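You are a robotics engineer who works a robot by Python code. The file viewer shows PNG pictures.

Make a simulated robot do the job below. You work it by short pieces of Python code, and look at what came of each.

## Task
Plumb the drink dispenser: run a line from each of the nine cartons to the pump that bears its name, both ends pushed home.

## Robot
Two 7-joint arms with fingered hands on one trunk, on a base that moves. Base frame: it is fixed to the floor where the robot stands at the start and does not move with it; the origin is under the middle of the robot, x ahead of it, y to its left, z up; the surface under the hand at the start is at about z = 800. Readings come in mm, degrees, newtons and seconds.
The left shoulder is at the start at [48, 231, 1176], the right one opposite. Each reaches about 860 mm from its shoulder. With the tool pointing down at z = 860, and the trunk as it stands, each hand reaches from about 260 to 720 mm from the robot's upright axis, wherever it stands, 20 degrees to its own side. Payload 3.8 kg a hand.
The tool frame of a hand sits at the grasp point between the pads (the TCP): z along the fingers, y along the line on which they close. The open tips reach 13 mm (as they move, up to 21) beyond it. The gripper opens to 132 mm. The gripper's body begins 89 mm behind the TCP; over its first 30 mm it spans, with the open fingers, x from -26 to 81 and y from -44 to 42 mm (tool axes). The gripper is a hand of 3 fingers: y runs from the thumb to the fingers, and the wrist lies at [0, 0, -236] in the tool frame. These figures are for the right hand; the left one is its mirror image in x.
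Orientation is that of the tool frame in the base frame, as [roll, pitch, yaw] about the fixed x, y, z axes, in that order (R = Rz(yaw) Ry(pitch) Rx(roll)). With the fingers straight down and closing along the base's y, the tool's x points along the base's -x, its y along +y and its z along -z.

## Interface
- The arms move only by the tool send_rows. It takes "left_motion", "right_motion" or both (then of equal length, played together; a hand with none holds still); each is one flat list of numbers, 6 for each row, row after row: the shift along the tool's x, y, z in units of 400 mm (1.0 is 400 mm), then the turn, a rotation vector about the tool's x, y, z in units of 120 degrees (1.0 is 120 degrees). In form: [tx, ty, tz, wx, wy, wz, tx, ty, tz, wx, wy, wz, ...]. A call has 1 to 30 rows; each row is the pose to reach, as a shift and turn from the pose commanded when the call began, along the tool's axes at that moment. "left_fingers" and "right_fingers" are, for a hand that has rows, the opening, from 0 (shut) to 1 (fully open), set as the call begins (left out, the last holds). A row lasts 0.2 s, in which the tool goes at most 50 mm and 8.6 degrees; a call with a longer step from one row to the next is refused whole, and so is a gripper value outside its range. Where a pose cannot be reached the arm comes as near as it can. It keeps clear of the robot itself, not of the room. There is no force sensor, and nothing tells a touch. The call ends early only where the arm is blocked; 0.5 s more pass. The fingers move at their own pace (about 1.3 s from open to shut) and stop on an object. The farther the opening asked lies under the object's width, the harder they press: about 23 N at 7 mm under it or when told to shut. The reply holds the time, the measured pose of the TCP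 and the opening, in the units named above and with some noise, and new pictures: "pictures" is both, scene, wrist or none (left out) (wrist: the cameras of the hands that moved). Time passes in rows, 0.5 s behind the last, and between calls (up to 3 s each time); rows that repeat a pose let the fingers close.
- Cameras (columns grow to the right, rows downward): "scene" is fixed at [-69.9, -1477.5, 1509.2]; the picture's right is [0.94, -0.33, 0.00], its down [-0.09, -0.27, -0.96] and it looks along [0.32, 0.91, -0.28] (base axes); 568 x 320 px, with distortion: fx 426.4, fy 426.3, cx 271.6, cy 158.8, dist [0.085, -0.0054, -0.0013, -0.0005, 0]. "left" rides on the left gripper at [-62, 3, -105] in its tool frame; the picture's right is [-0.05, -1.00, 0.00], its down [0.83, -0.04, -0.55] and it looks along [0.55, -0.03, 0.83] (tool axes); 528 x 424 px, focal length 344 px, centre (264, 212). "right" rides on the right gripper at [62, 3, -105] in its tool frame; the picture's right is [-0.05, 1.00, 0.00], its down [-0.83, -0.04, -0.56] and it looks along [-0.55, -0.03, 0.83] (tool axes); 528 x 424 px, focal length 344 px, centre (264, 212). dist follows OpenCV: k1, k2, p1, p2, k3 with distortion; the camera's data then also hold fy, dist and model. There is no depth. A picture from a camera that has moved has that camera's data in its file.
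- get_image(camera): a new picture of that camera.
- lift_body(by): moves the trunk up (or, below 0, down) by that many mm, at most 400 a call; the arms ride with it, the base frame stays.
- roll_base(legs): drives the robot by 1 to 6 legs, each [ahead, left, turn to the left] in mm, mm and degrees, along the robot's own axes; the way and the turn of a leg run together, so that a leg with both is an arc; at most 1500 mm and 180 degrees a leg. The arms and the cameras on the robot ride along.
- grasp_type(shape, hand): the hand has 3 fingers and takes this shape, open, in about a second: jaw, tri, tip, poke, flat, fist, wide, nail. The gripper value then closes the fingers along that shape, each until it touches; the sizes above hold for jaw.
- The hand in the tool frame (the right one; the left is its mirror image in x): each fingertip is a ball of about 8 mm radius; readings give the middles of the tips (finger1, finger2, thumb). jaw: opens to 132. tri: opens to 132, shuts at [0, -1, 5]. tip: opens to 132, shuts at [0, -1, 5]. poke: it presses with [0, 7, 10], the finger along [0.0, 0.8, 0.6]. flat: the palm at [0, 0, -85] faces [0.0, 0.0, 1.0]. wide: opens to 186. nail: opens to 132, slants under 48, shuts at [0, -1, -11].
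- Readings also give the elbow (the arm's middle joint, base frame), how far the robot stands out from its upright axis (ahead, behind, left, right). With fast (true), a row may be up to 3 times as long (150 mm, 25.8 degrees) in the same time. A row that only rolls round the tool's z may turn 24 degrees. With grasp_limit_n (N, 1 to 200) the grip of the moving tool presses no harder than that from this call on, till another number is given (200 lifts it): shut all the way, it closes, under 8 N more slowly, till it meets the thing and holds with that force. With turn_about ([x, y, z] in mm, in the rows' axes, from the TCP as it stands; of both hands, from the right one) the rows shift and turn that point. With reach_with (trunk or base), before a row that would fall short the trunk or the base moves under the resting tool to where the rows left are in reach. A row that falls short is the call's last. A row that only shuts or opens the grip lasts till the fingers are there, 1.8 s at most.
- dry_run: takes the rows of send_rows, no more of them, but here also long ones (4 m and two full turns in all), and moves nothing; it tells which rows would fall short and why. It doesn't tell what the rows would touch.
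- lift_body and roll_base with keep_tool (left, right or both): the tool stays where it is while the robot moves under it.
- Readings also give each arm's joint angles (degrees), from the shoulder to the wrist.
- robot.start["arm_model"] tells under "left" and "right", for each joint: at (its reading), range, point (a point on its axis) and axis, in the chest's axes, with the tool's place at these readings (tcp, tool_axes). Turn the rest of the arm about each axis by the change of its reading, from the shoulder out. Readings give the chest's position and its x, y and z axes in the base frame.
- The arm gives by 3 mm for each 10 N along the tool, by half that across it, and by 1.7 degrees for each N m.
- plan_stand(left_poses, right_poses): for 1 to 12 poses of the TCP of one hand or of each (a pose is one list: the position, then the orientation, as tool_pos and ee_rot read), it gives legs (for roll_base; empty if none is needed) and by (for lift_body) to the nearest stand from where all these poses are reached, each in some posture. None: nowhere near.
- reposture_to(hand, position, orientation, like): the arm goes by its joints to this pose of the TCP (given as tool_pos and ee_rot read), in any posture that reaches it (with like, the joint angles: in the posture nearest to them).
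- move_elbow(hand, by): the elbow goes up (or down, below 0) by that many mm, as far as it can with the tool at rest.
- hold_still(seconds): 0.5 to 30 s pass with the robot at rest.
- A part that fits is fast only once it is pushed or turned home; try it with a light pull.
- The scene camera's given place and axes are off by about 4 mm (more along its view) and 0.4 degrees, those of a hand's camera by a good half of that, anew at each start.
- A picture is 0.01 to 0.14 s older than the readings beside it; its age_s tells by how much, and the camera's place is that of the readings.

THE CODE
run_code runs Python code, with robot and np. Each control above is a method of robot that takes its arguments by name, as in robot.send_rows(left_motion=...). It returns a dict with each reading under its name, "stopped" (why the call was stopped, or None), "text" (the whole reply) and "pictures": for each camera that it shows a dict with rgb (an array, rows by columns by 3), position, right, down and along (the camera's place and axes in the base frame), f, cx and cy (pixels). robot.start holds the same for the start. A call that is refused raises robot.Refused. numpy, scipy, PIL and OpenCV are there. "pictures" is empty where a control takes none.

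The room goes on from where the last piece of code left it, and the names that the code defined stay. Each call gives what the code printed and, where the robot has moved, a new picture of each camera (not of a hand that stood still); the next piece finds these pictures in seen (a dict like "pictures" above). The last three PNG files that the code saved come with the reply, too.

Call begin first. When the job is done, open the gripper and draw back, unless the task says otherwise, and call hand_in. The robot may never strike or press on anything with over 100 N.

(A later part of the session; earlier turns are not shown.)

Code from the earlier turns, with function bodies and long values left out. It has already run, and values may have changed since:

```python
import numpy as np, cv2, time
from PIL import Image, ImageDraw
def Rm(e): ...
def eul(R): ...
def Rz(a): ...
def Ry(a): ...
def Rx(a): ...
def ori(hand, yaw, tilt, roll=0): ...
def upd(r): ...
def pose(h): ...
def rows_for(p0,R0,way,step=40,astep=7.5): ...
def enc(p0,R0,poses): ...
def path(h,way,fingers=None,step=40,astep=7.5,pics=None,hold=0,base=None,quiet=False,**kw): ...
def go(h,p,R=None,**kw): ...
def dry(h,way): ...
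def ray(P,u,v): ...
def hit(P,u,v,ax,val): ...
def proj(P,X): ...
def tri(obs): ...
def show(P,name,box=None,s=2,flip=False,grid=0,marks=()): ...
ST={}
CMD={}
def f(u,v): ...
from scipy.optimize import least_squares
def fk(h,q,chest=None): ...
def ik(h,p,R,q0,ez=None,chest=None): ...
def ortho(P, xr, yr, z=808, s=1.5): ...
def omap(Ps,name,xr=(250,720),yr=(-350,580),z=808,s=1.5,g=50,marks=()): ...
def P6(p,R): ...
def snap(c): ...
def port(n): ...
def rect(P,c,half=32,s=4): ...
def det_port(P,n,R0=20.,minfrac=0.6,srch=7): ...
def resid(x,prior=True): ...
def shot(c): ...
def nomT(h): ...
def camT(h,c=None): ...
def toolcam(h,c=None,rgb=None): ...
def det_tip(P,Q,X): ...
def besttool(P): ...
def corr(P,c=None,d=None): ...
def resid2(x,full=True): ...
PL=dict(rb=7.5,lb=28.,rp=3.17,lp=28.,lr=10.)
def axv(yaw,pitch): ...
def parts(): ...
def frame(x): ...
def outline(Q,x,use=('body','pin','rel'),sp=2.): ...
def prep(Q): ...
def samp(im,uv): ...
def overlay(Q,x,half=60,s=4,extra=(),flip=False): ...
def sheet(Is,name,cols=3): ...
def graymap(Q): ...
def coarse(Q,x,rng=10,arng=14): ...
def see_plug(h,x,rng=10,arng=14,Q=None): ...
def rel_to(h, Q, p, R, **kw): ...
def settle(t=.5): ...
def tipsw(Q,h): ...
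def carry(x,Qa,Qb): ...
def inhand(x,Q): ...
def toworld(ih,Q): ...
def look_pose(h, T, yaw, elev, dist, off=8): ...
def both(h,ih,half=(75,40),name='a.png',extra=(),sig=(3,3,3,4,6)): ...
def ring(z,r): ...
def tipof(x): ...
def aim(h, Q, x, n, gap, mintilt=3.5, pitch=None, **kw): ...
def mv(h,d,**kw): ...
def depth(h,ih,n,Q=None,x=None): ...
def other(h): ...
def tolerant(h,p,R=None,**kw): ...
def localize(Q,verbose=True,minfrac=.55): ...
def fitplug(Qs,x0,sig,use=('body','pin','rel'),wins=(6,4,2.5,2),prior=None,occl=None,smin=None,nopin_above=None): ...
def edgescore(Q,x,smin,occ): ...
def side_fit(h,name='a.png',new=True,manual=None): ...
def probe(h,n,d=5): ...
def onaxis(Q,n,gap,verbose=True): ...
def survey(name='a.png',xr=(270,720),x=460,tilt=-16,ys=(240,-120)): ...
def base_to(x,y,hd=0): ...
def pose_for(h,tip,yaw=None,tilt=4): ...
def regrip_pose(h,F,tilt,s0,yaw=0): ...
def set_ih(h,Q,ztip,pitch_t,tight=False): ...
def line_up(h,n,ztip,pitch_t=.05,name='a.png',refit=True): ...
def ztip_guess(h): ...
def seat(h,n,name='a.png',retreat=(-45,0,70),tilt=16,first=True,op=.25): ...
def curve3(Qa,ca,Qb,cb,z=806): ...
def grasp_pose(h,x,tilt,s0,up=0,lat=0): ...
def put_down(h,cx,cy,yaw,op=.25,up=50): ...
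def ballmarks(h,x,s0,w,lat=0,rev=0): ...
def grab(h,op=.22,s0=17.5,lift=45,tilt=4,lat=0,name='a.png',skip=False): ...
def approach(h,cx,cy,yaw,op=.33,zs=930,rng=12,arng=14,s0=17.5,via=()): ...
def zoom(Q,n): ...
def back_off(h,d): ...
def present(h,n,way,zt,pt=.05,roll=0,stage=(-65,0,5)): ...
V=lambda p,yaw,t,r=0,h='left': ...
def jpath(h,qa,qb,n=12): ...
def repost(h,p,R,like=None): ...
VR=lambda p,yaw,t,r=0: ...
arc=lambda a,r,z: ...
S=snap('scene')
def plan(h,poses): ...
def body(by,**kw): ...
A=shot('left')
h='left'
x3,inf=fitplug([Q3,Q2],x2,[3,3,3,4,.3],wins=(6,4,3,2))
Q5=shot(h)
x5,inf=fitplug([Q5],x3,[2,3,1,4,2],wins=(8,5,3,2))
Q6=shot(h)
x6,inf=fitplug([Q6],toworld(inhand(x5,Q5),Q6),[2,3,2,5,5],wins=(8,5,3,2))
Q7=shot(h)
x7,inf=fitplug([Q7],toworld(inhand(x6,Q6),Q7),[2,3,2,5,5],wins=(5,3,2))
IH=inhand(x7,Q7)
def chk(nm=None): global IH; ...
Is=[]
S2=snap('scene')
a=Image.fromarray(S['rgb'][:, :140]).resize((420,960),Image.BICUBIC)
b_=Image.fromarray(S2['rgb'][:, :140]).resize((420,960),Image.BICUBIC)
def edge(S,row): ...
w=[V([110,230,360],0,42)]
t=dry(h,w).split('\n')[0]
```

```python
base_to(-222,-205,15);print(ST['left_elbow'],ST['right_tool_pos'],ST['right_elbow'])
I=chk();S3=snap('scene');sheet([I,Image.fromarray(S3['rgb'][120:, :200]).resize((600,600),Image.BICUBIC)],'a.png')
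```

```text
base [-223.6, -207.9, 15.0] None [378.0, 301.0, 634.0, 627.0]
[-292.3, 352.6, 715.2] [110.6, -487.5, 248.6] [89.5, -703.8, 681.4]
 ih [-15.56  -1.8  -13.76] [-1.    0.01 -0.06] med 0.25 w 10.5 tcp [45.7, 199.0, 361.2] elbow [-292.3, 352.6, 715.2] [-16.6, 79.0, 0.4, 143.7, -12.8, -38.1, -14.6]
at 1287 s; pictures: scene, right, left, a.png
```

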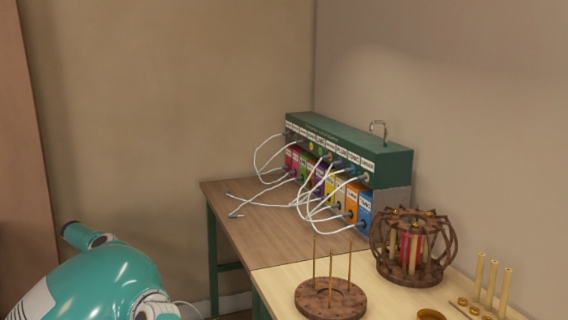

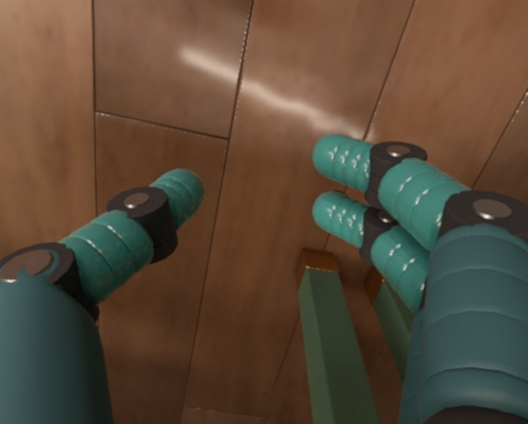

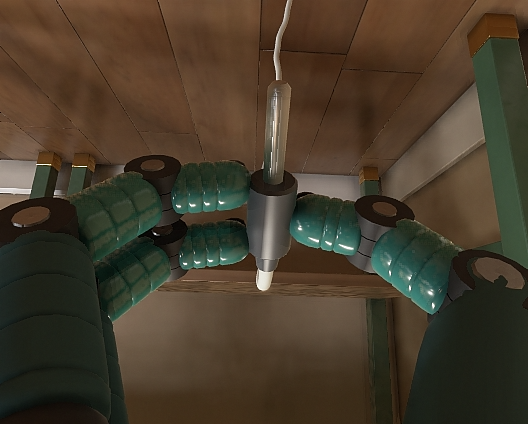

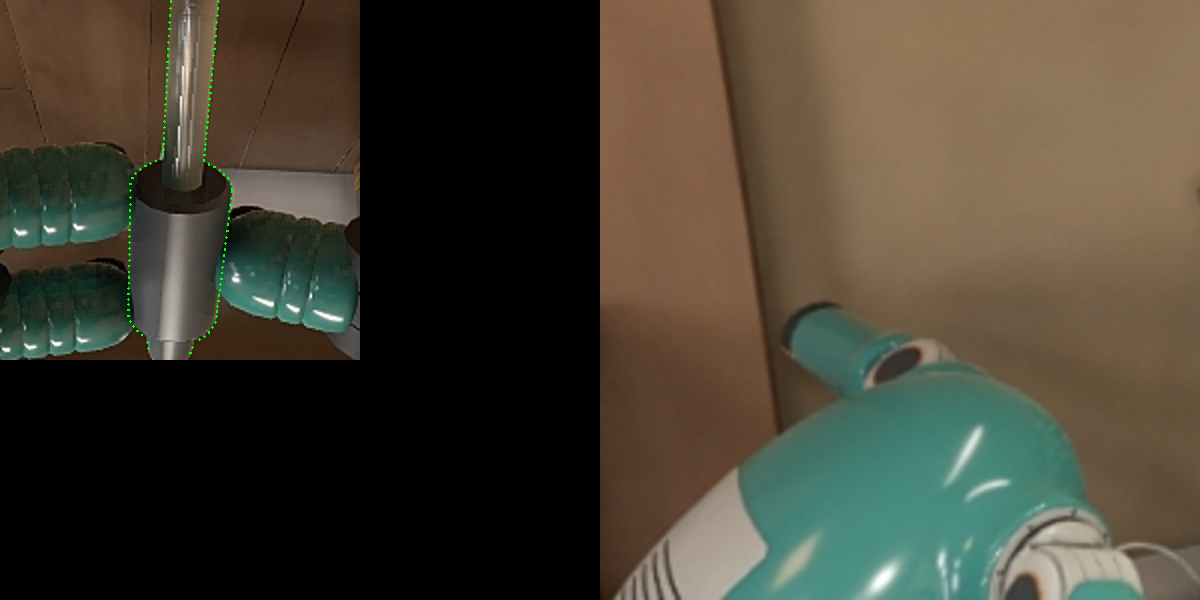

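```python
w=[V([125,170,350],0,42)];t=dry(h,w).split('\n')[0];print(t);assert t.startswith('every')
path(h,w,step=8,astep=3,quiet=True);sheet([chk()],'a.png');print(ST['stands out'])
```

```text
every row is in reach
 ih [-15.25  -1.64 -14.01] [-0.99  0.01 -0.11] med 0.21 w 10.5 tcp [125.6, 169.7, 350.4] elbow [-240.0, 360.8, 634.1] [14.5, 75.8, -18.6, 140.7, -2.3, -49.2, -22.6]
[447.0, 301.0, 622.0, 627.0]
at 1295 s; pictures: scene, left, a.png
```

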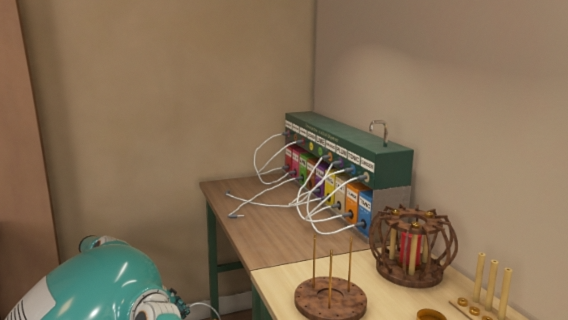

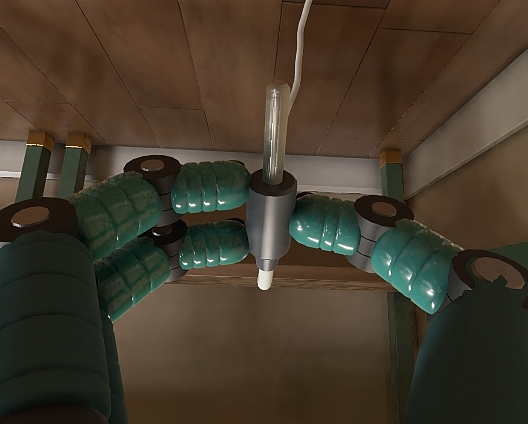

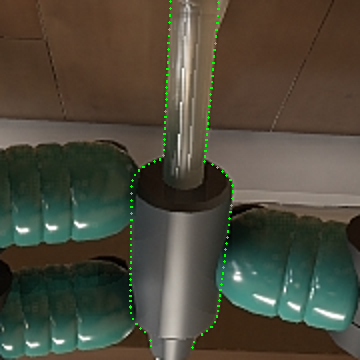

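```python
Is=[]
for by in (130,140,130):
    body(by);Is.append(chk())
    e=ST['left_elbow']
    if e[0]<-290 and e[1]>350: break
sheet(Is,'a.png')
```

```text
None chest [-146.1, -186.2, 896.5] pitch 39 out [446.0, 303.0, 614.0, 622.0] travel [-190.0, 292.0] L [124.0, 168.7, 480.0] [-255.0, 340.8, 751.0] R [109.2, -487.8, 379.2] [52.4, -706.8, 797.6]
 ih [-15.38  -0.71 -13.52] [-0.99 -0.07 -0.08] med 0.66 w 6.5 tcp [124.0, 168.7, 480.0] elbow [-255.0, 340.8, 751.0] [18.2, 71.4, -23.6, 134.1, 5.2, -48.2, -29.5]
Traceback (most recent call last):
  File "code166", line 3, in <module>
    body(by);Is.append(chk())
                       ~~~^^
  File "code162", line 9, in chk
    assert ST['left_width']>7,'lost'
           ^^^^^^^^^^^^^^^^^^
AssertionError: lost
at 1302 s; pictures: scene, right, left
```

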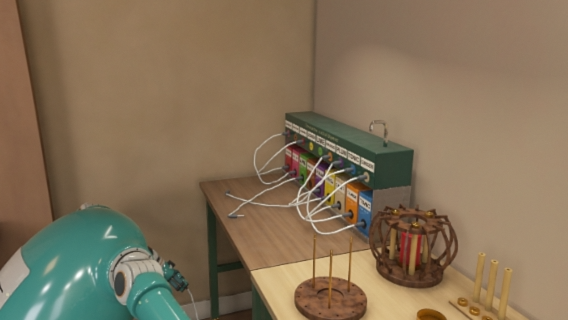

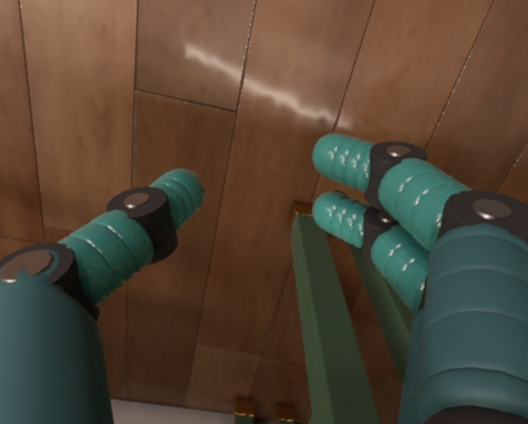

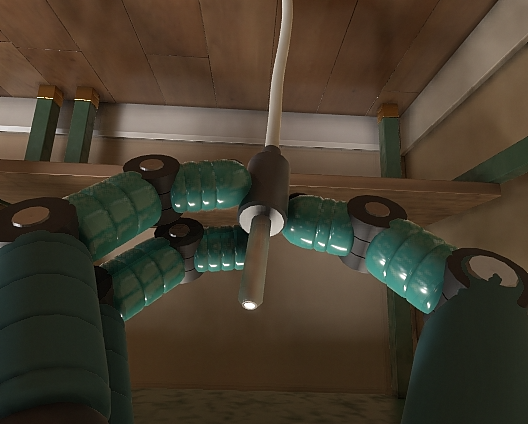

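```python
Q=shot(h);print(ST['left_fingertips'],ST['left_width'])
settle(3);Qb=shot(h);print(ST['left_fingertips'],ST['left_width'])
sheet([Image.fromarray(q['rgb'][120:330,170:360]).resize((665,735),Image.BICUBIC) for q in (Q,Qb)],'a.png')
p,R=Qb['tool']
# fit from picture points: pin tip, body front centre, relief end
pts=np.array([[249.5,306],[261.5,221],[272.5,147]]);ss=np.array([PL['lp'],0,-38.])
def res(v):
    a=v[3:]/np.linalg.norm(v[3:]);return np.r_[(proj(Qb,p+(v[:3]+ss[:,None]*a)@R.T)-pts).ravel(),(np.linalg.norm(v[3:])-1)*10,
      (2*7.75*344/np.linalg.norm(v[:3]-camT(h)[0])-47)]
s=least_squares(res,[5,-2,-20,.5,0,-.8]);print(s.x,s.cost)
F=np.array(ST['left_fingertips']);a=s.x[3:]/np.linalg.norm(s.x[3:])
for f in F: d=f-s.x[:3];print('s %.1f r %.1f'%(d@a,np.linalg.norm(d-(d@a)*a)),d-(d@a)*a)
```

```text
[[-11.9, 13.1, -10.3], [12.6, 6.7, -13.0], [0.5, -14.3, -11.9]] 6.5
[[-11.9, 13.1, -10.3], [12.6, 6.7, -13.0], [0.5, -14.3, -11.9]] 6.6
[ -0.49   0.76 -15.3    0.28   0.09  -0.95] 1.1875373010674435
s -6.9 r 16.1 [-9.45 12.98 -1.55]
s 2.1 r 14.4 [12.5   5.75  4.29]
s -4.4 r 14.8 [  2.24 -14.65  -0.77]
at 1305 s; pictures: scene, a.png
```

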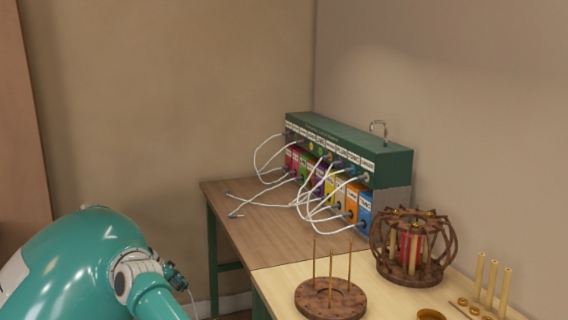

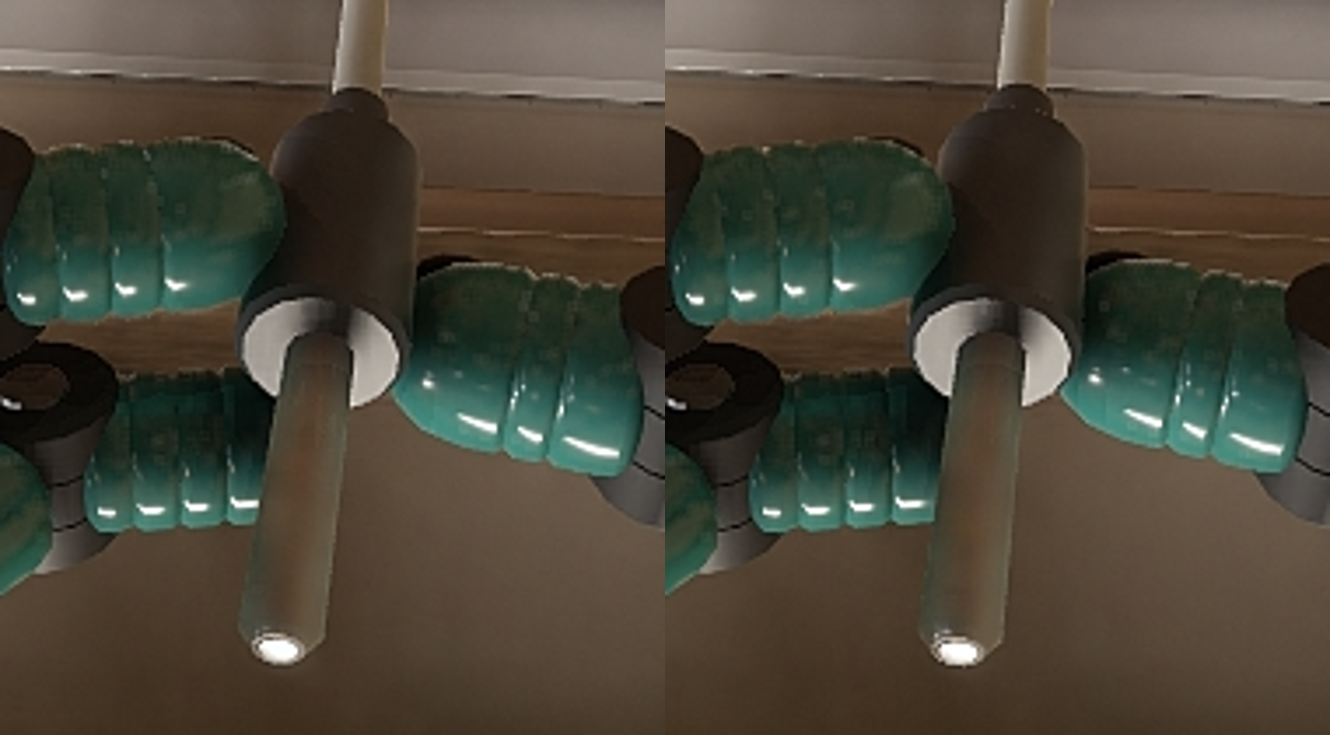

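```python
def chk2():
    Q=shot('left');print(' w',ST['left_width'],ST['left_fingertips'],'tcp',ST['left_tool_pos'],'elbow',ST['left_elbow'],ST['left_joint angles'])
    assert ST['left_width']>3.5,'lost'
    return Image.fromarray(Q['rgb'][120:330,170:360]).resize((380,420),Image.BICUBIC)
w=[V([110,160,500],0,18)];t=dry(h,w).split('\n')[0];print(t);assert t.startswith('every')
Is=[]
path(h,w,step=8,astep=3,quiet=True);Is.append(chk2())
body(140);Is.append(chk2())
body(140);Is.append(chk2())
sheet(Is,'a.png')
```

```text
every row is in reach
 w 6.2 [[-11.9, 13.1, -10.3], [12.6, 6.7, -13.0], [0.5, -14.3, -11.9]] tcp [110.5, 159.1, 501.4] elbow [-175.3, 359.9, 782.6] [40.6, 78.4, -29.3, 135.9, 44.6, -70.8, -38.0]
None chest [-173.4, -192.8, 1030.0] pitch 31 out [434.0, 282.0, 602.0, 620.0] travel [-330.0, 152.0] L [111.6, 160.6, 639.9] [-180.1, 355.3, 916.0] R [109.7, -487.8, 519.9] [38.3, -707.1, 927.6]
 w 5.9 [[-12.3, 12.3, -10.8], [12.6, 6.7, -13.0], [0.4, -13.2, -10.3]] tcp [111.6, 160.6, 639.9] elbow [-180.1, 355.3, 916.0] [42.0, 76.5, -36.0, 132.0, 47.1, -70.5, -39.5]
None chest [-227.9, -207.4, 1173.6] pitch 11 out [433.0, 280.0, 586.0, 608.0] travel [-470.0, 12.0] L [110.3, 159.9, 779.8] [-200.3, 333.2, 1062.5] R [109.6, -487.8, 659.9] [1.0, -702.2, 1050.5]
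 w 5.9 [[-12.3, 12.3, -10.8], [12.6, 6.7, -13.0], [0.4, -13.2, -10.3]] tcp [110.3, 159.9, 779.8] elbow [-200.3, 333.2, 1062.5] [37.5, 67.6, -47.8, 119.6, 51.0, -69.1, -45.9]
at 1317 s; pictures: scene, right, left, a.png
```

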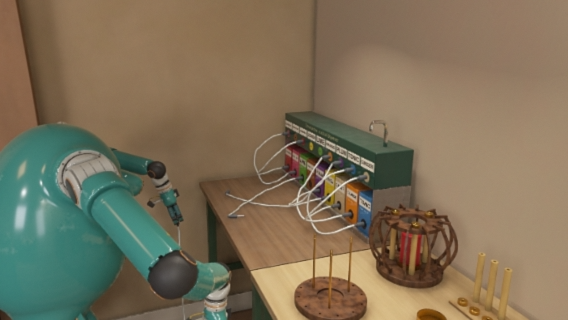

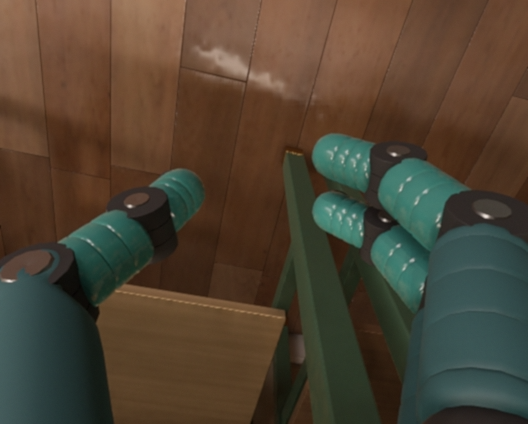

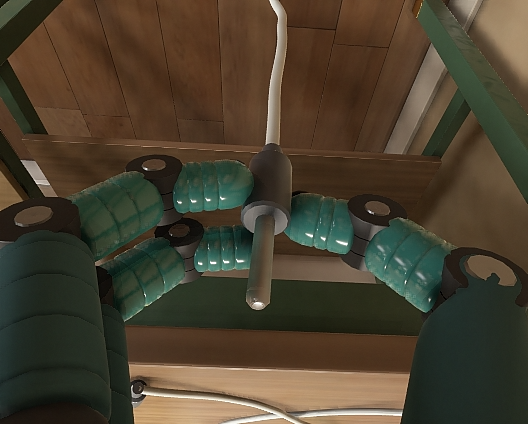

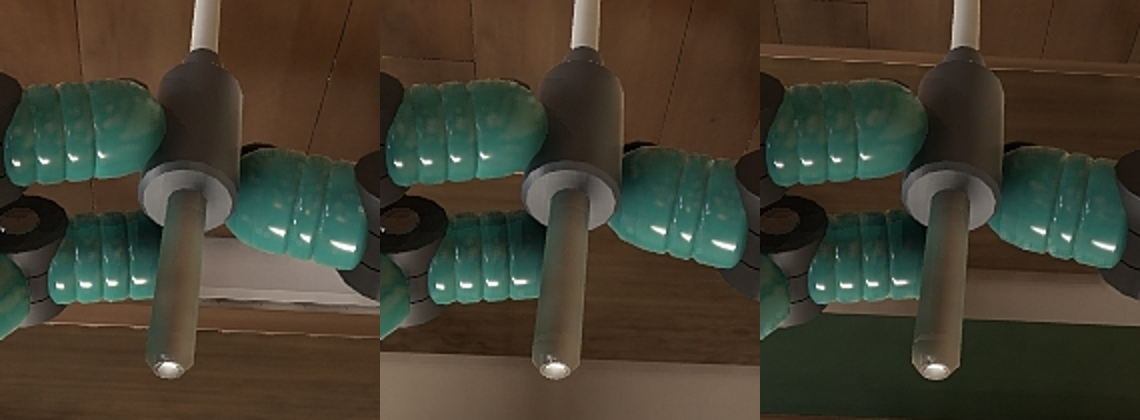

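```python
b=np.array(ST['robot x, y, heading'][:2]+[0]);Rb=Rz(ST['robot x, y, heading'][2])
for rel,t,yaw in (((430,200),25,15),((430,200),35,15),((380,150),25,0),((380,150),30,-20),((450,100),30,0),((450,100),20,-30),((450,230),45,15)):
    p=b+Rb@np.r_[rel,0]
    print(rel,t,yaw,p[:2],dry(h,[V([130,150,950],5,18),V(p+[0,0,1150],yaw,20),V(p+[0,0,1300],yaw,t),V(p+[0,0,1360],yaw,t),V(p+[0,0,1410],yaw,t)]).split('\n')[0][:170])
p=b+Rb@np.array([330,-260,0.])
print(dry('right',[VR(p+[0,0,800],15,-5),VR(p+[0,0,1080],15,-5)]).split('\n')[0])
```

```text
(430, 200) 25 15 [139.98  96.58] every row is in reach
(430, 200) 35 15 [139.98  96.58] every row is in reach
(380, 150) 25 0 [104.63  35.34] every row is in reach
(380, 150) 30 -20 [104.63  35.34] every row is in reach
(450, 100) 30 0 [185.18   5.16] every row is in reach
(450, 100) 20 -30 [185.18   5.16] every row is in reach
(450, 230) 45 15 [151.54 130.73] every row is in reach
every row is in reach
at 1317 s; pictures: scene
```

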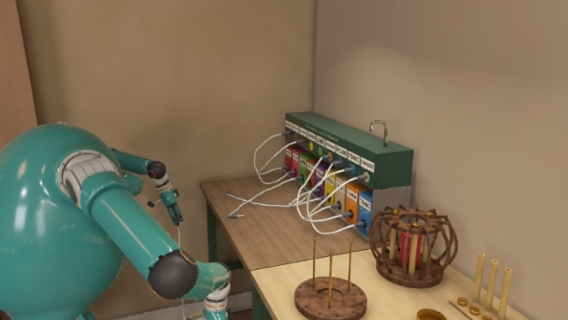

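```python
path('right',[VR(p+[0,0,800],15,-5),VR(p+[0,0,1100],15,-5)],step=45,quiet=True)
pl=b+Rb@np.array([440,170,0.])
w=[V([130,150,950],0,18),V(pl+[0,0,1150],0,20),V(pl+[0,0,1300],0,22),V(pl+[0,0,1420],0,24)]
t=dry(h,w).split('\n')[0];print(t);assert t.startswith('every')
Is=[]
path(h,w[:2],step=22,quiet=True);Is.append(chk2())
path(h,w[2:],step=22,quiet=True);Is.append(chk2())
sheet(Is,'a.png');S2=snap('scene');show(S2,'b.png',(100,0,340,320),3)
```

```text
every row is in reach
 w 5.9 [[-12.3, 12.3, -10.8], [12.6, 6.7, -13.0], [0.4, -13.2, -10.3]] tcp [156.1, 69.0, 1149.8] elbow [-74.6, 299.2, 1252.2] [94.5, 67.4, -44.6, 117.2, 94.9, -101.4, -33.0]
 w 5.9 [[-12.3, 12.3, -10.8], [12.6, 6.7, -13.0], [0.4, -13.2, -10.3]] tcp [154.5, 70.7, 1420.9] elbow [-111.5, 208.7, 1433.4] [143.3, 62.3, -71.9, 73.0, 112.3, -110.9, -54.5]
at 1331 s; pictures: scene, right, left, a.png, b.png
```

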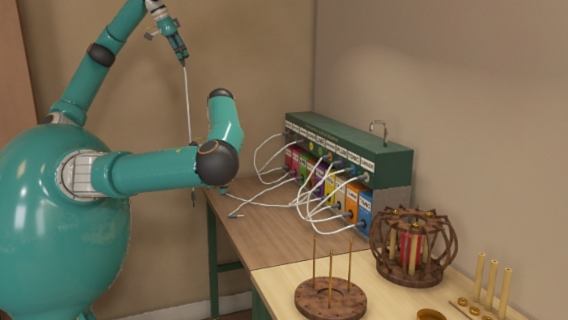

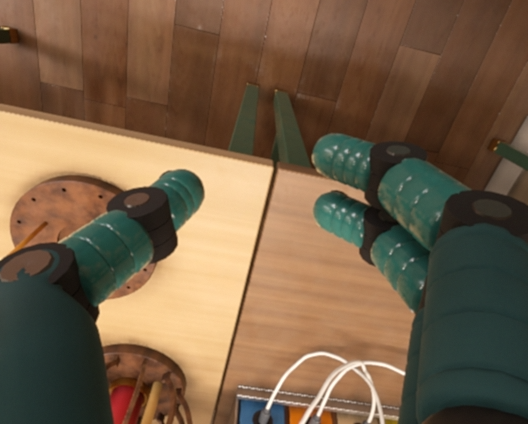

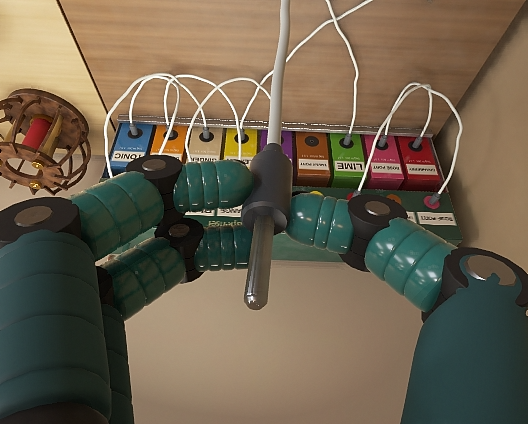

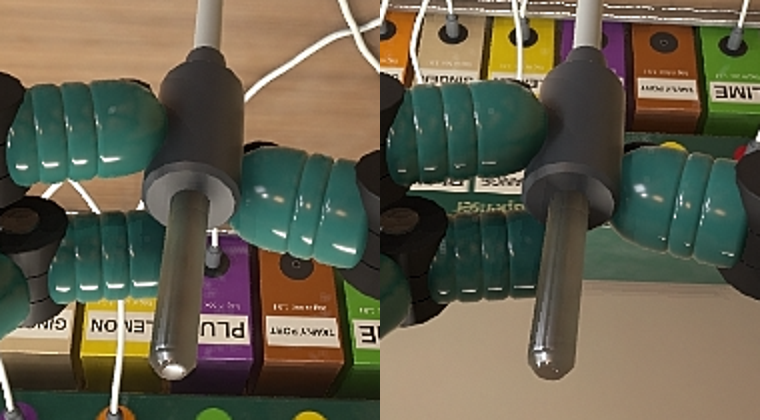

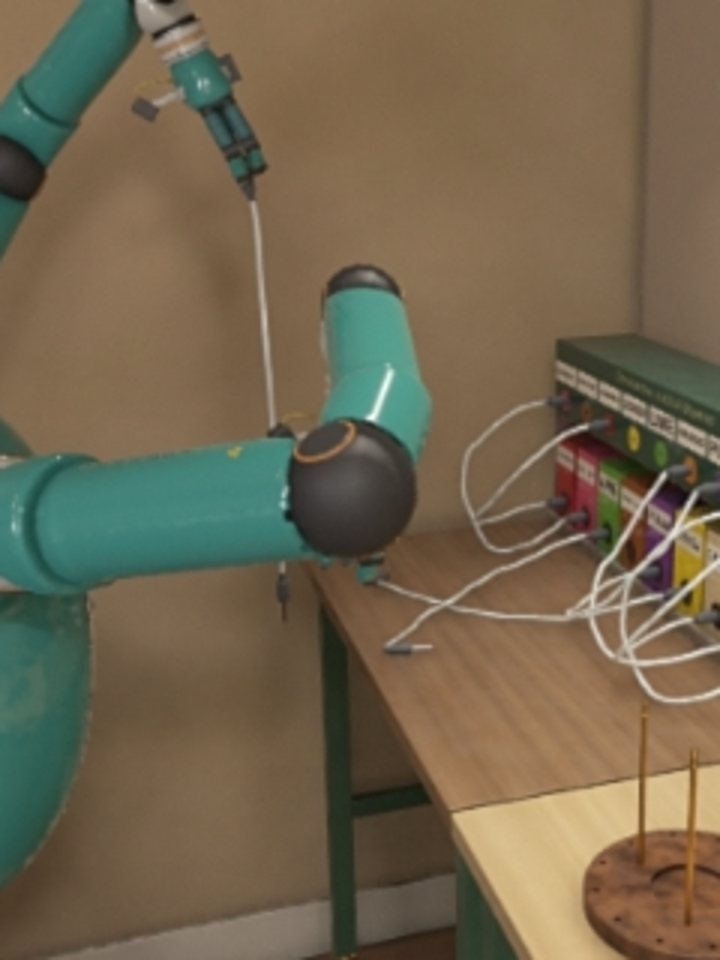

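```python
zt_=hit(S2,195,207,1,70);print(zt_)
assert zt_[2]>825
mv('right',[-20,30,100],step=40,quiet=True)
base_to(0,-235,0);I=chk2();print(ST['right_tool_pos'],ST['right_elbow'])
S2=snap('scene');show(S2,'b.png',(160,0,400,320),3)
drop=zt_[2]-800;z0=1420-drop
w=[V([430,-200,1420],-15,24),V([430,-200,z0-5],-15,24),V([430,-110,z0-60],-10,22),V([435,50,z0-220],10,18),V([440,220,z0-400],40,10),V([440,330,900],65,0),V([440,365,838],75,-8)]
print(z0,dry(h,w).split('\n')[0])
```

```text
[158.81  70.   861.71]
base [-14.1, -264.5, -0.0] None [453.0, 280.0, 442.0, 537.0]
 w 5.8 [[-12.3, 12.3, -10.8], [12.6, 6.7, -13.0], [0.4, -13.2, -10.3]] tcp [425.6, -94.6, 1418.7] elbow [202.7, 107.6, 1432.3] [144.7, 62.7, -73.0, 73.2, 112.9, -110.6, -54.5]
[306.1, -484.8, 1201.2] [204.6, -734.3, 1322.0]
1358.2929596280412 every row is in reach
at 1338 s; pictures: scene, right, left, b.png
```

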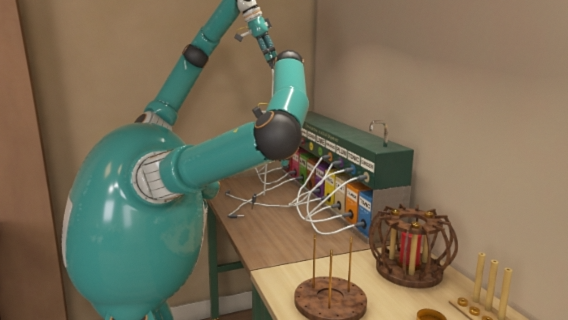

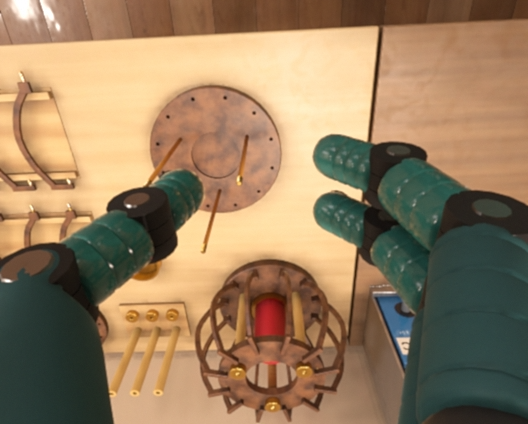

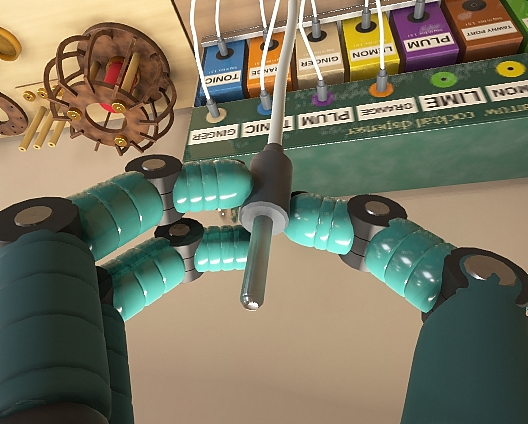

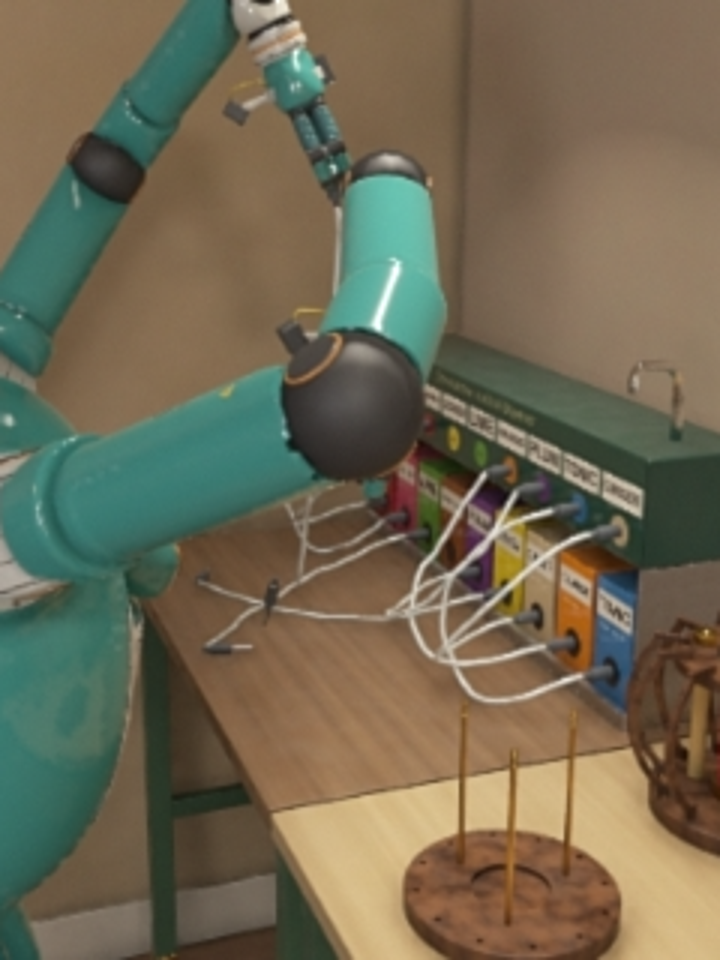

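```python
path(h,[V([430,-190,1400],-12,24)],step=12,quiet=True)
Is=[]
for i in range(6):
    settle(.5);S2=snap('scene');Is.append(Image.fromarray(S2['rgb'][170:260,220:320]).resize((400,360),Image.BICUBIC))
sheet(Is,'b.png',3);I=chk2();print(proj(S2,np.array([430,-190,842.])))
```

```text
w 5.7 [[-12.3, 12.3, -10.8], [12.6, 6.7, -13.0], [0.4, -13.2, -10.3]] tcp [428.4, -188.5, 1400.4] elbow [221.7, 45.7, 1443.8] [146.0, 51.2, -74.3, 71.7, 113.0, -106.4, -42.8]
[284.42 229.26]
at 1354 s; pictures: scene, left, b.png
```

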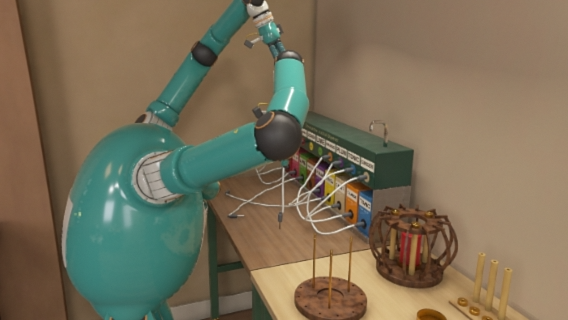

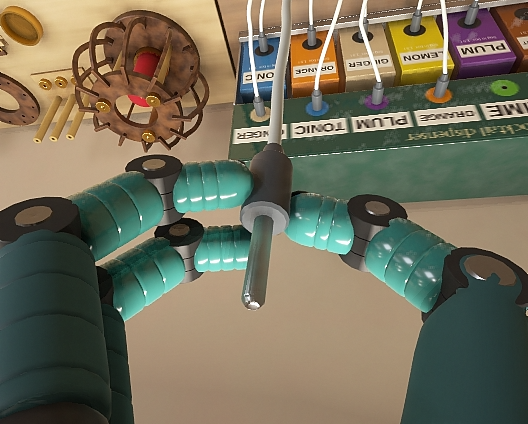

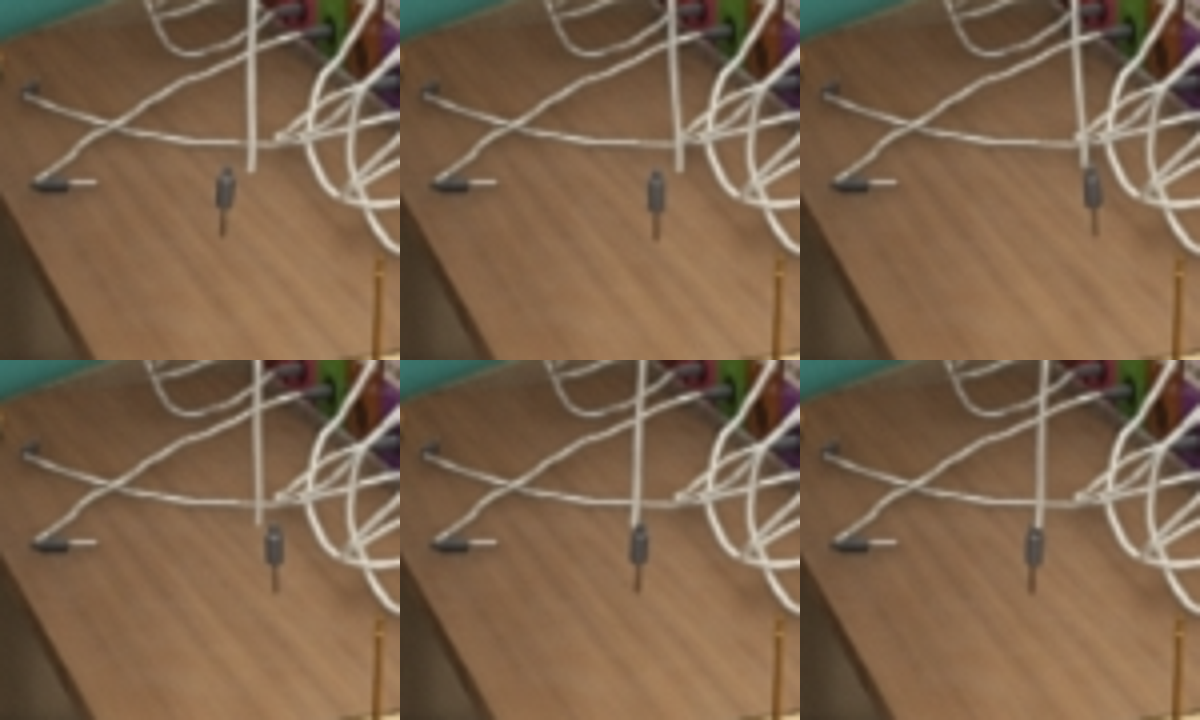

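```python
Is=[]
sc=lambda: Is.append(Image.fromarray(snap('scene')['rgb'][150:260,205:335]).resize((390,330),Image.BICUBIC))
path(h,[V([430,-185,z0+8],-12,24),V([430,-160,z0-8],-12,24)],step=8,quiet=True);sc()
path(h,[V([430,-90,z0-50],-10,22)],step=10,quiet=True);sc()
path(h,[V([435,70,z0-200],10,18)],step=14,quiet=True);sc()
path(h,[V([440,220,z0-370],40,10)],step=14,quiet=True);sc();I=chk2()
sheet(Is,'b.png',4)
```

```text
w 5.7 [[-12.3, 12.3, -10.8], [12.6, 6.7, -13.0], [0.4, -13.2, -10.3]] tcp [438.0, 219.8, 988.8] elbow [122.7, 264.1, 1280.6] [99.5, 97.4, -96.7, 100.1, 95.9, -72.7, -27.7]
at 1372 s; pictures: scene, left, b.png
```

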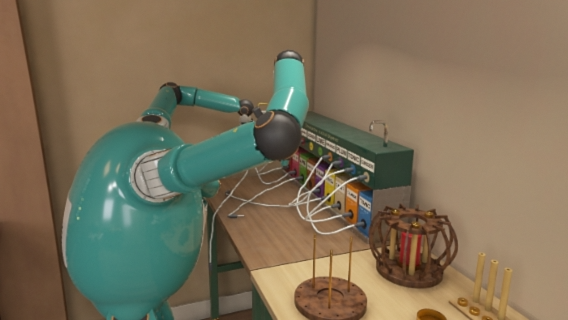

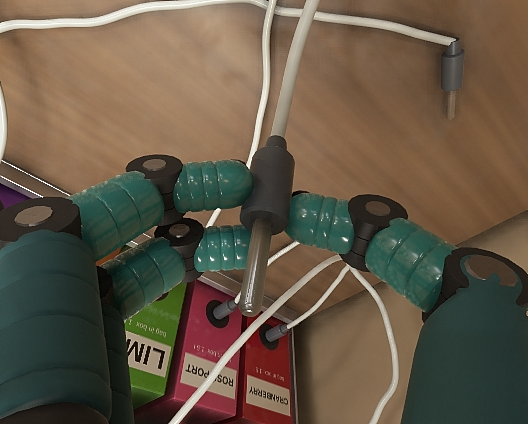

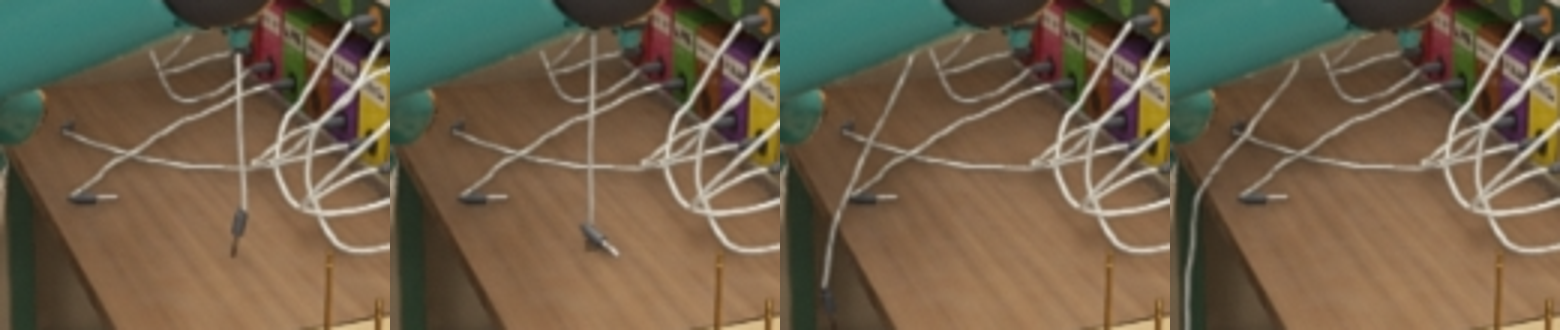

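```python
w=[V([370,190,1120],25,16),V([300,160,1280],15,20),V([290,140,1410],10,24),V([380,0,1410],0,24),V([440,-190,1400],-12,24)]
t=dry(h,w).split('\n')[0];print(t);assert t.startswith('every')
Is=[]
for k in w[:3]: path(h,[k],step=13,quiet=True);sc();I=chk2()
sheet(Is+[I],'b.png',4)
```

```text
left hand would fall short: row 5 (row 5: joint 2, 6 at its end (1 is at the shoulder); short by 184.0 mm and 11.0 degrees; another posture of the arm reaches the last pose; with reach_with the robot looks for a place from which the rows are in reach)
Traceback (most recent call last):
  File "code174", line 2, in <module>
    t=dry(h,w).split('\n')[0];print(t);assert t.startswith('every')
                                              ~~~~~~~~~~~~^^^^^^^^^
AssertionError
at 1374 s; pictures: scene
```

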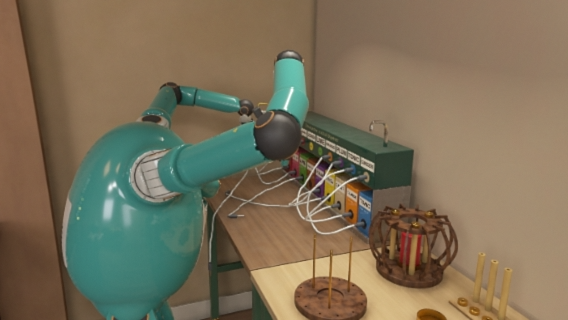

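```python
w=[V([430,80,1120],15,16),V([400,-70,1250],0,20),V([390,-120,1340],-8,24),V([400,-140,1400],-12,24),V([440,-190,1400],-12,24)]
arcw=[V([440,-180,1362],-12,24),V([445,-110,1350],-10,24),V([445,-20,1322],-5,22),V([445,130,1240],5,20),V([445,255,1110],20,16),V([445,335,960],40,10),V([442,365,880],60,2),V([440,372,840],72,-8)]
t=dry(h,w+arcw).split('\n')[0];print(t);assert t.startswith('every')
Is=[]
for k in w[:4]: path(h,[k],step=12,quiet=True);sc();I=chk2()
sheet(Is,'b.png',4)
```

```text
every row is in reach
 w 5.3 [[-12.3, 12.3, -10.8], [12.0, 6.5, -11.3], [0.4, -13.2, -10.3]] tcp [428.4, 79.5, 1121.1] elbow [133.8, 253.1, 1309.3] [112.3, 94.0, -82.8, 114.6, 100.1, -87.0, -30.6]
 w 5.3 [[-12.3, 12.3, -10.8], [12.0, 6.5, -11.3], [0.4, -13.2, -10.3]] tcp [397.6, -68.6, 1250.9] elbow [190.6, 183.6, 1372.5] [131.2, 76.7, -75.4, 110.2, 112.1, -97.9, -25.5]
 w 5.4 [[-12.3, 12.3, -10.8], [12.0, 5.8, -11.8], [0.4, -13.2, -10.3]] tcp [388.0, -119.8, 1340.5] elbow [204.6, 140.0, 1411.3] [141.3, 68.3, -72.4, 97.4, 115.4, -103.3, -32.0]
 w 5.5 [[-12.3, 12.3, -10.8], [11.8, 7.1, -12.0], [0.4, -13.2, -10.3]] tcp [397.8, -140.0, 1400.1] elbow [205.2, 98.5, 1432.7] [143.9, 60.6, -70.8, 81.8, 114.6, -108.7, -40.9]
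at 1392 s; pictures: scene, left, b.png
```

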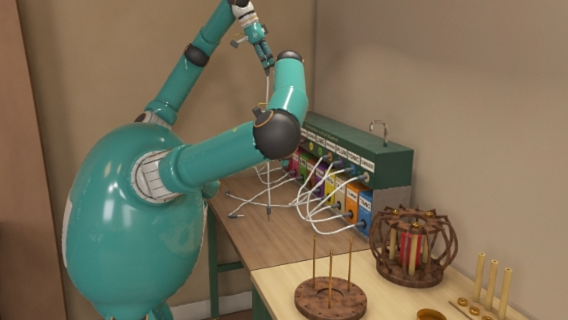

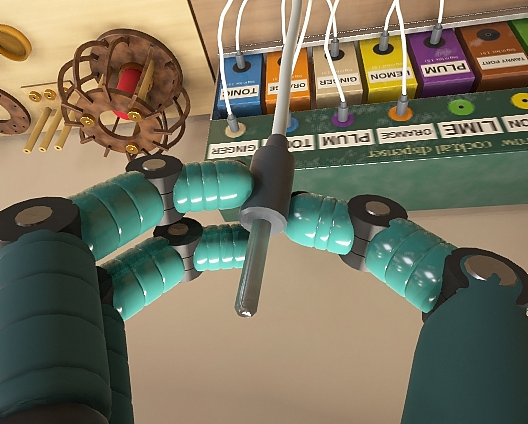

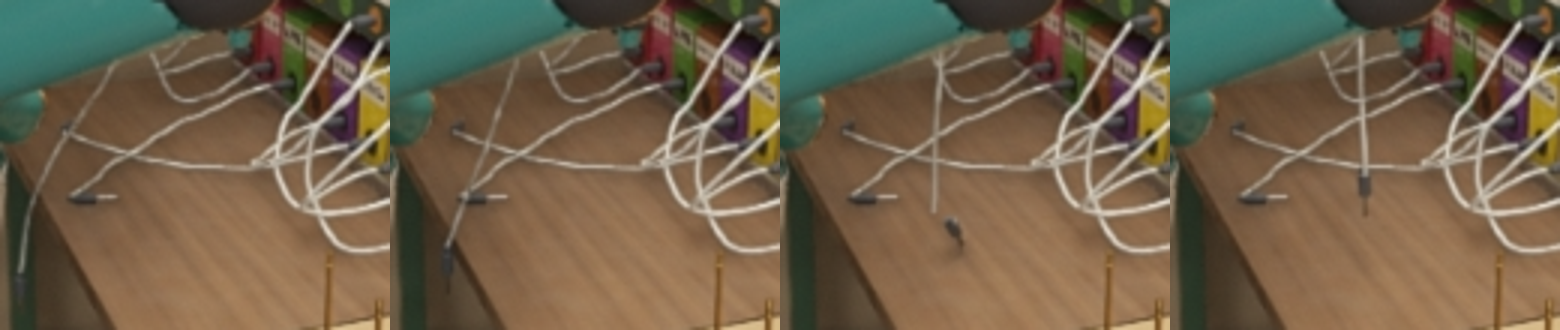

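```python
Is=[]
path(h,[V([452,-190,1395],-12,24)],step=8,quiet=True);settle(1.5)
arcw=[V([452,-175,1364],-12,24),V([455,-100,1350],-10,24),V([458,-10,1322],-8,22),V([460,130,1245],-5,20),V([458,255,1115],10,16),V([450,335,965],35,10),V([444,365,880],58,2),V([440,372,840],72,-8)]
path(h,arcw[:2],step=8,quiet=True);sc()
path(h,arcw[2:3],step=10,quiet=True);sc()
path(h,arcw[3:4],step=12,quiet=True);sc();I=chk2()
sheet(Is+[I],'b.png',4)
```

```text
w 5.5 [[-12.3, 12.3, -10.8], [11.8, 7.1, -12.0], [0.4, -13.2, -10.3]] tcp [459.7, 131.2, 1246.2] elbow [137.0, 245.8, 1331.7] [115.8, 92.0, -73.9, 90.6, 105.4, -97.2, -67.8]
at 1411 s; pictures: scene, left, b.png
```

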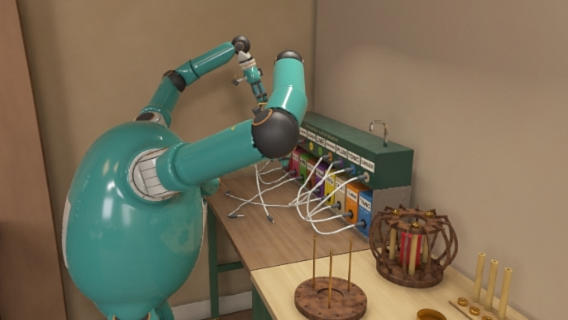

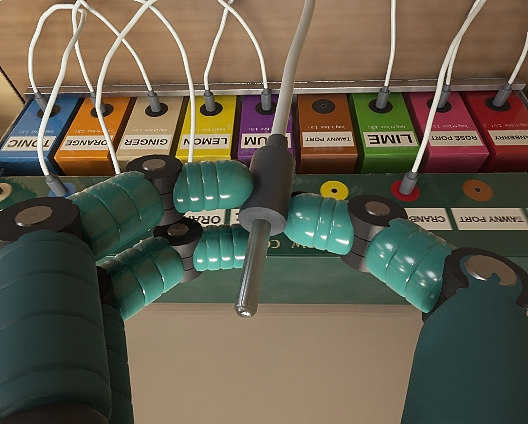

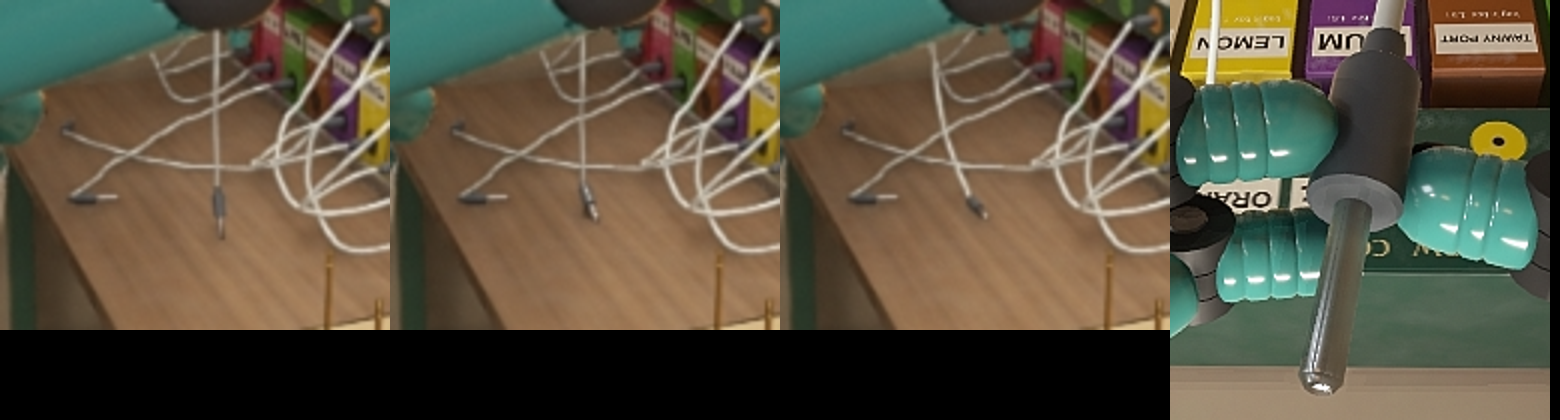

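```python
S2=snap('scene');print(hit(S2,270,218.3,2,808),hit(S2,273.5,222.5,2,806))
bx,by,bh=ST['robot x, y, heading']
r=upd(robot.roll_base(legs=[[20,130,0]],keep_tool='left'));CMD.clear();settle(.5)
for hh in('left','right'): CMD[hh]=pose(hh)
print(r['stopped'],ST['robot x, y, heading'],ST['right_tool_pos']);I=chk2();Is=[];sc()
arcw=[V([445,265,1125],10,16),V([425,370,975],35,10),V([420,420,885],58,2),V([420,440,840],72,-8)]
print(dry(h,arcw).split('\n')[0]);sheet(Is+[I],'b.png')
```

```text
[436.68 -14.38 808.  ] [438.16 -51.44 806.  ]
None [8.7, -130.3, -0.1] [324.9, -352.4, 1200.8]
 w 5.5 [[-12.3, 12.3, -10.8], [11.8, 7.1, -12.0], [0.4, -13.2, -10.3]] tcp [458.6, 133.2, 1246.1] elbow [195.4, 345.0, 1349.1] [120.1, 82.4, -72.0, 102.8, 107.5, -96.9, -45.0]
every row is in reach
at 1415 s; pictures: scene, right, left, b.png
```

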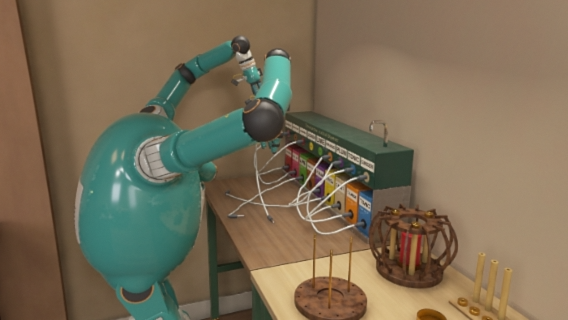

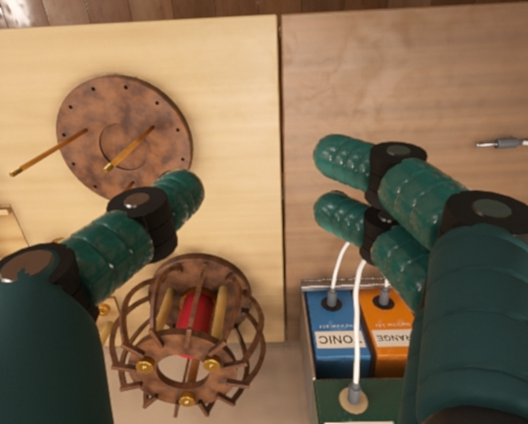

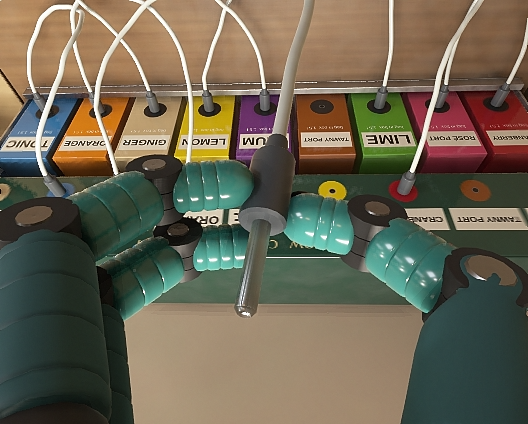

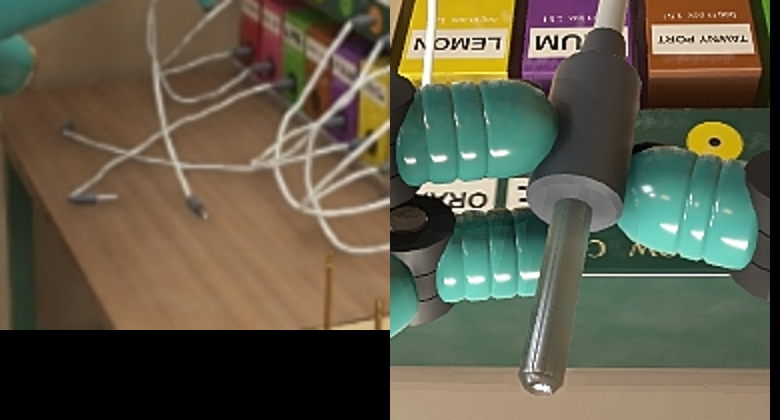

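```python
arcw=[V([448,225,1195],0,18),V([440,305,1125],10,16),V([425,395,975],35,10),V([420,435,885],58,2),V([420,448,842],72,-8)]
t=dry(h,arcw).split('\n')[0];print(t);assert t.startswith('every')
Is=[]
for k in arcw[:4]:
    path(h,[k],step=12,astep=4,quiet=True);sc();I=chk2();print(ST['stands out'])
    assert ST['left_elbow'][1]<480
sheet(Is,'b.png',4)
```

```text
every row is in reach
 w 5.5 [[-12.3, 12.3, -10.8], [11.8, 7.1, -12.0], [0.4, -13.2, -10.3]] tcp [448.1, 226.4, 1194.0] elbow [148.1, 387.8, 1312.6] [111.4, 94.7, -72.9, 106.3, 105.0, -93.5, -52.0]
[458.0, 280.0, 590.0, 536.0]
 w 5.5 [[-12.3, 12.3, -10.8], [11.8, 7.1, -12.0], [0.4, -13.2, -10.3]] tcp [441.6, 303.8, 1125.0] elbow [103.8, 403.3, 1298.2] [101.6, 103.1, -76.7, 107.2, 101.1, -85.5, -52.6]
[455.0, 280.0, 609.0, 536.0]
 w 5.5 [[-12.3, 12.3, -10.8], [11.8, 7.1, -12.0], [0.4, -13.2, -10.3]] tcp [425.1, 396.0, 974.4] elbow [101.9, 413.2, 1273.3] [84.0, 103.3, -85.8, 100.7, 95.9, -69.3, -38.7]
[464.0, 280.0, 612.0, 536.0]
 w 6.5 [[-12.6, 12.1, -10.2], [12.4, 6.1, -13.0], [0.4, -13.2, -10.3]] tcp [420.6, 436.1, 883.1] elbow [145.5, 407.6, 1248.6] [82.5, 94.3, -100.1, 84.2, 105.8, -61.7, -29.4]
[475.0, 280.0, 622.0, 536.0]
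at 1426 s; pictures: scene, left, b.png
```

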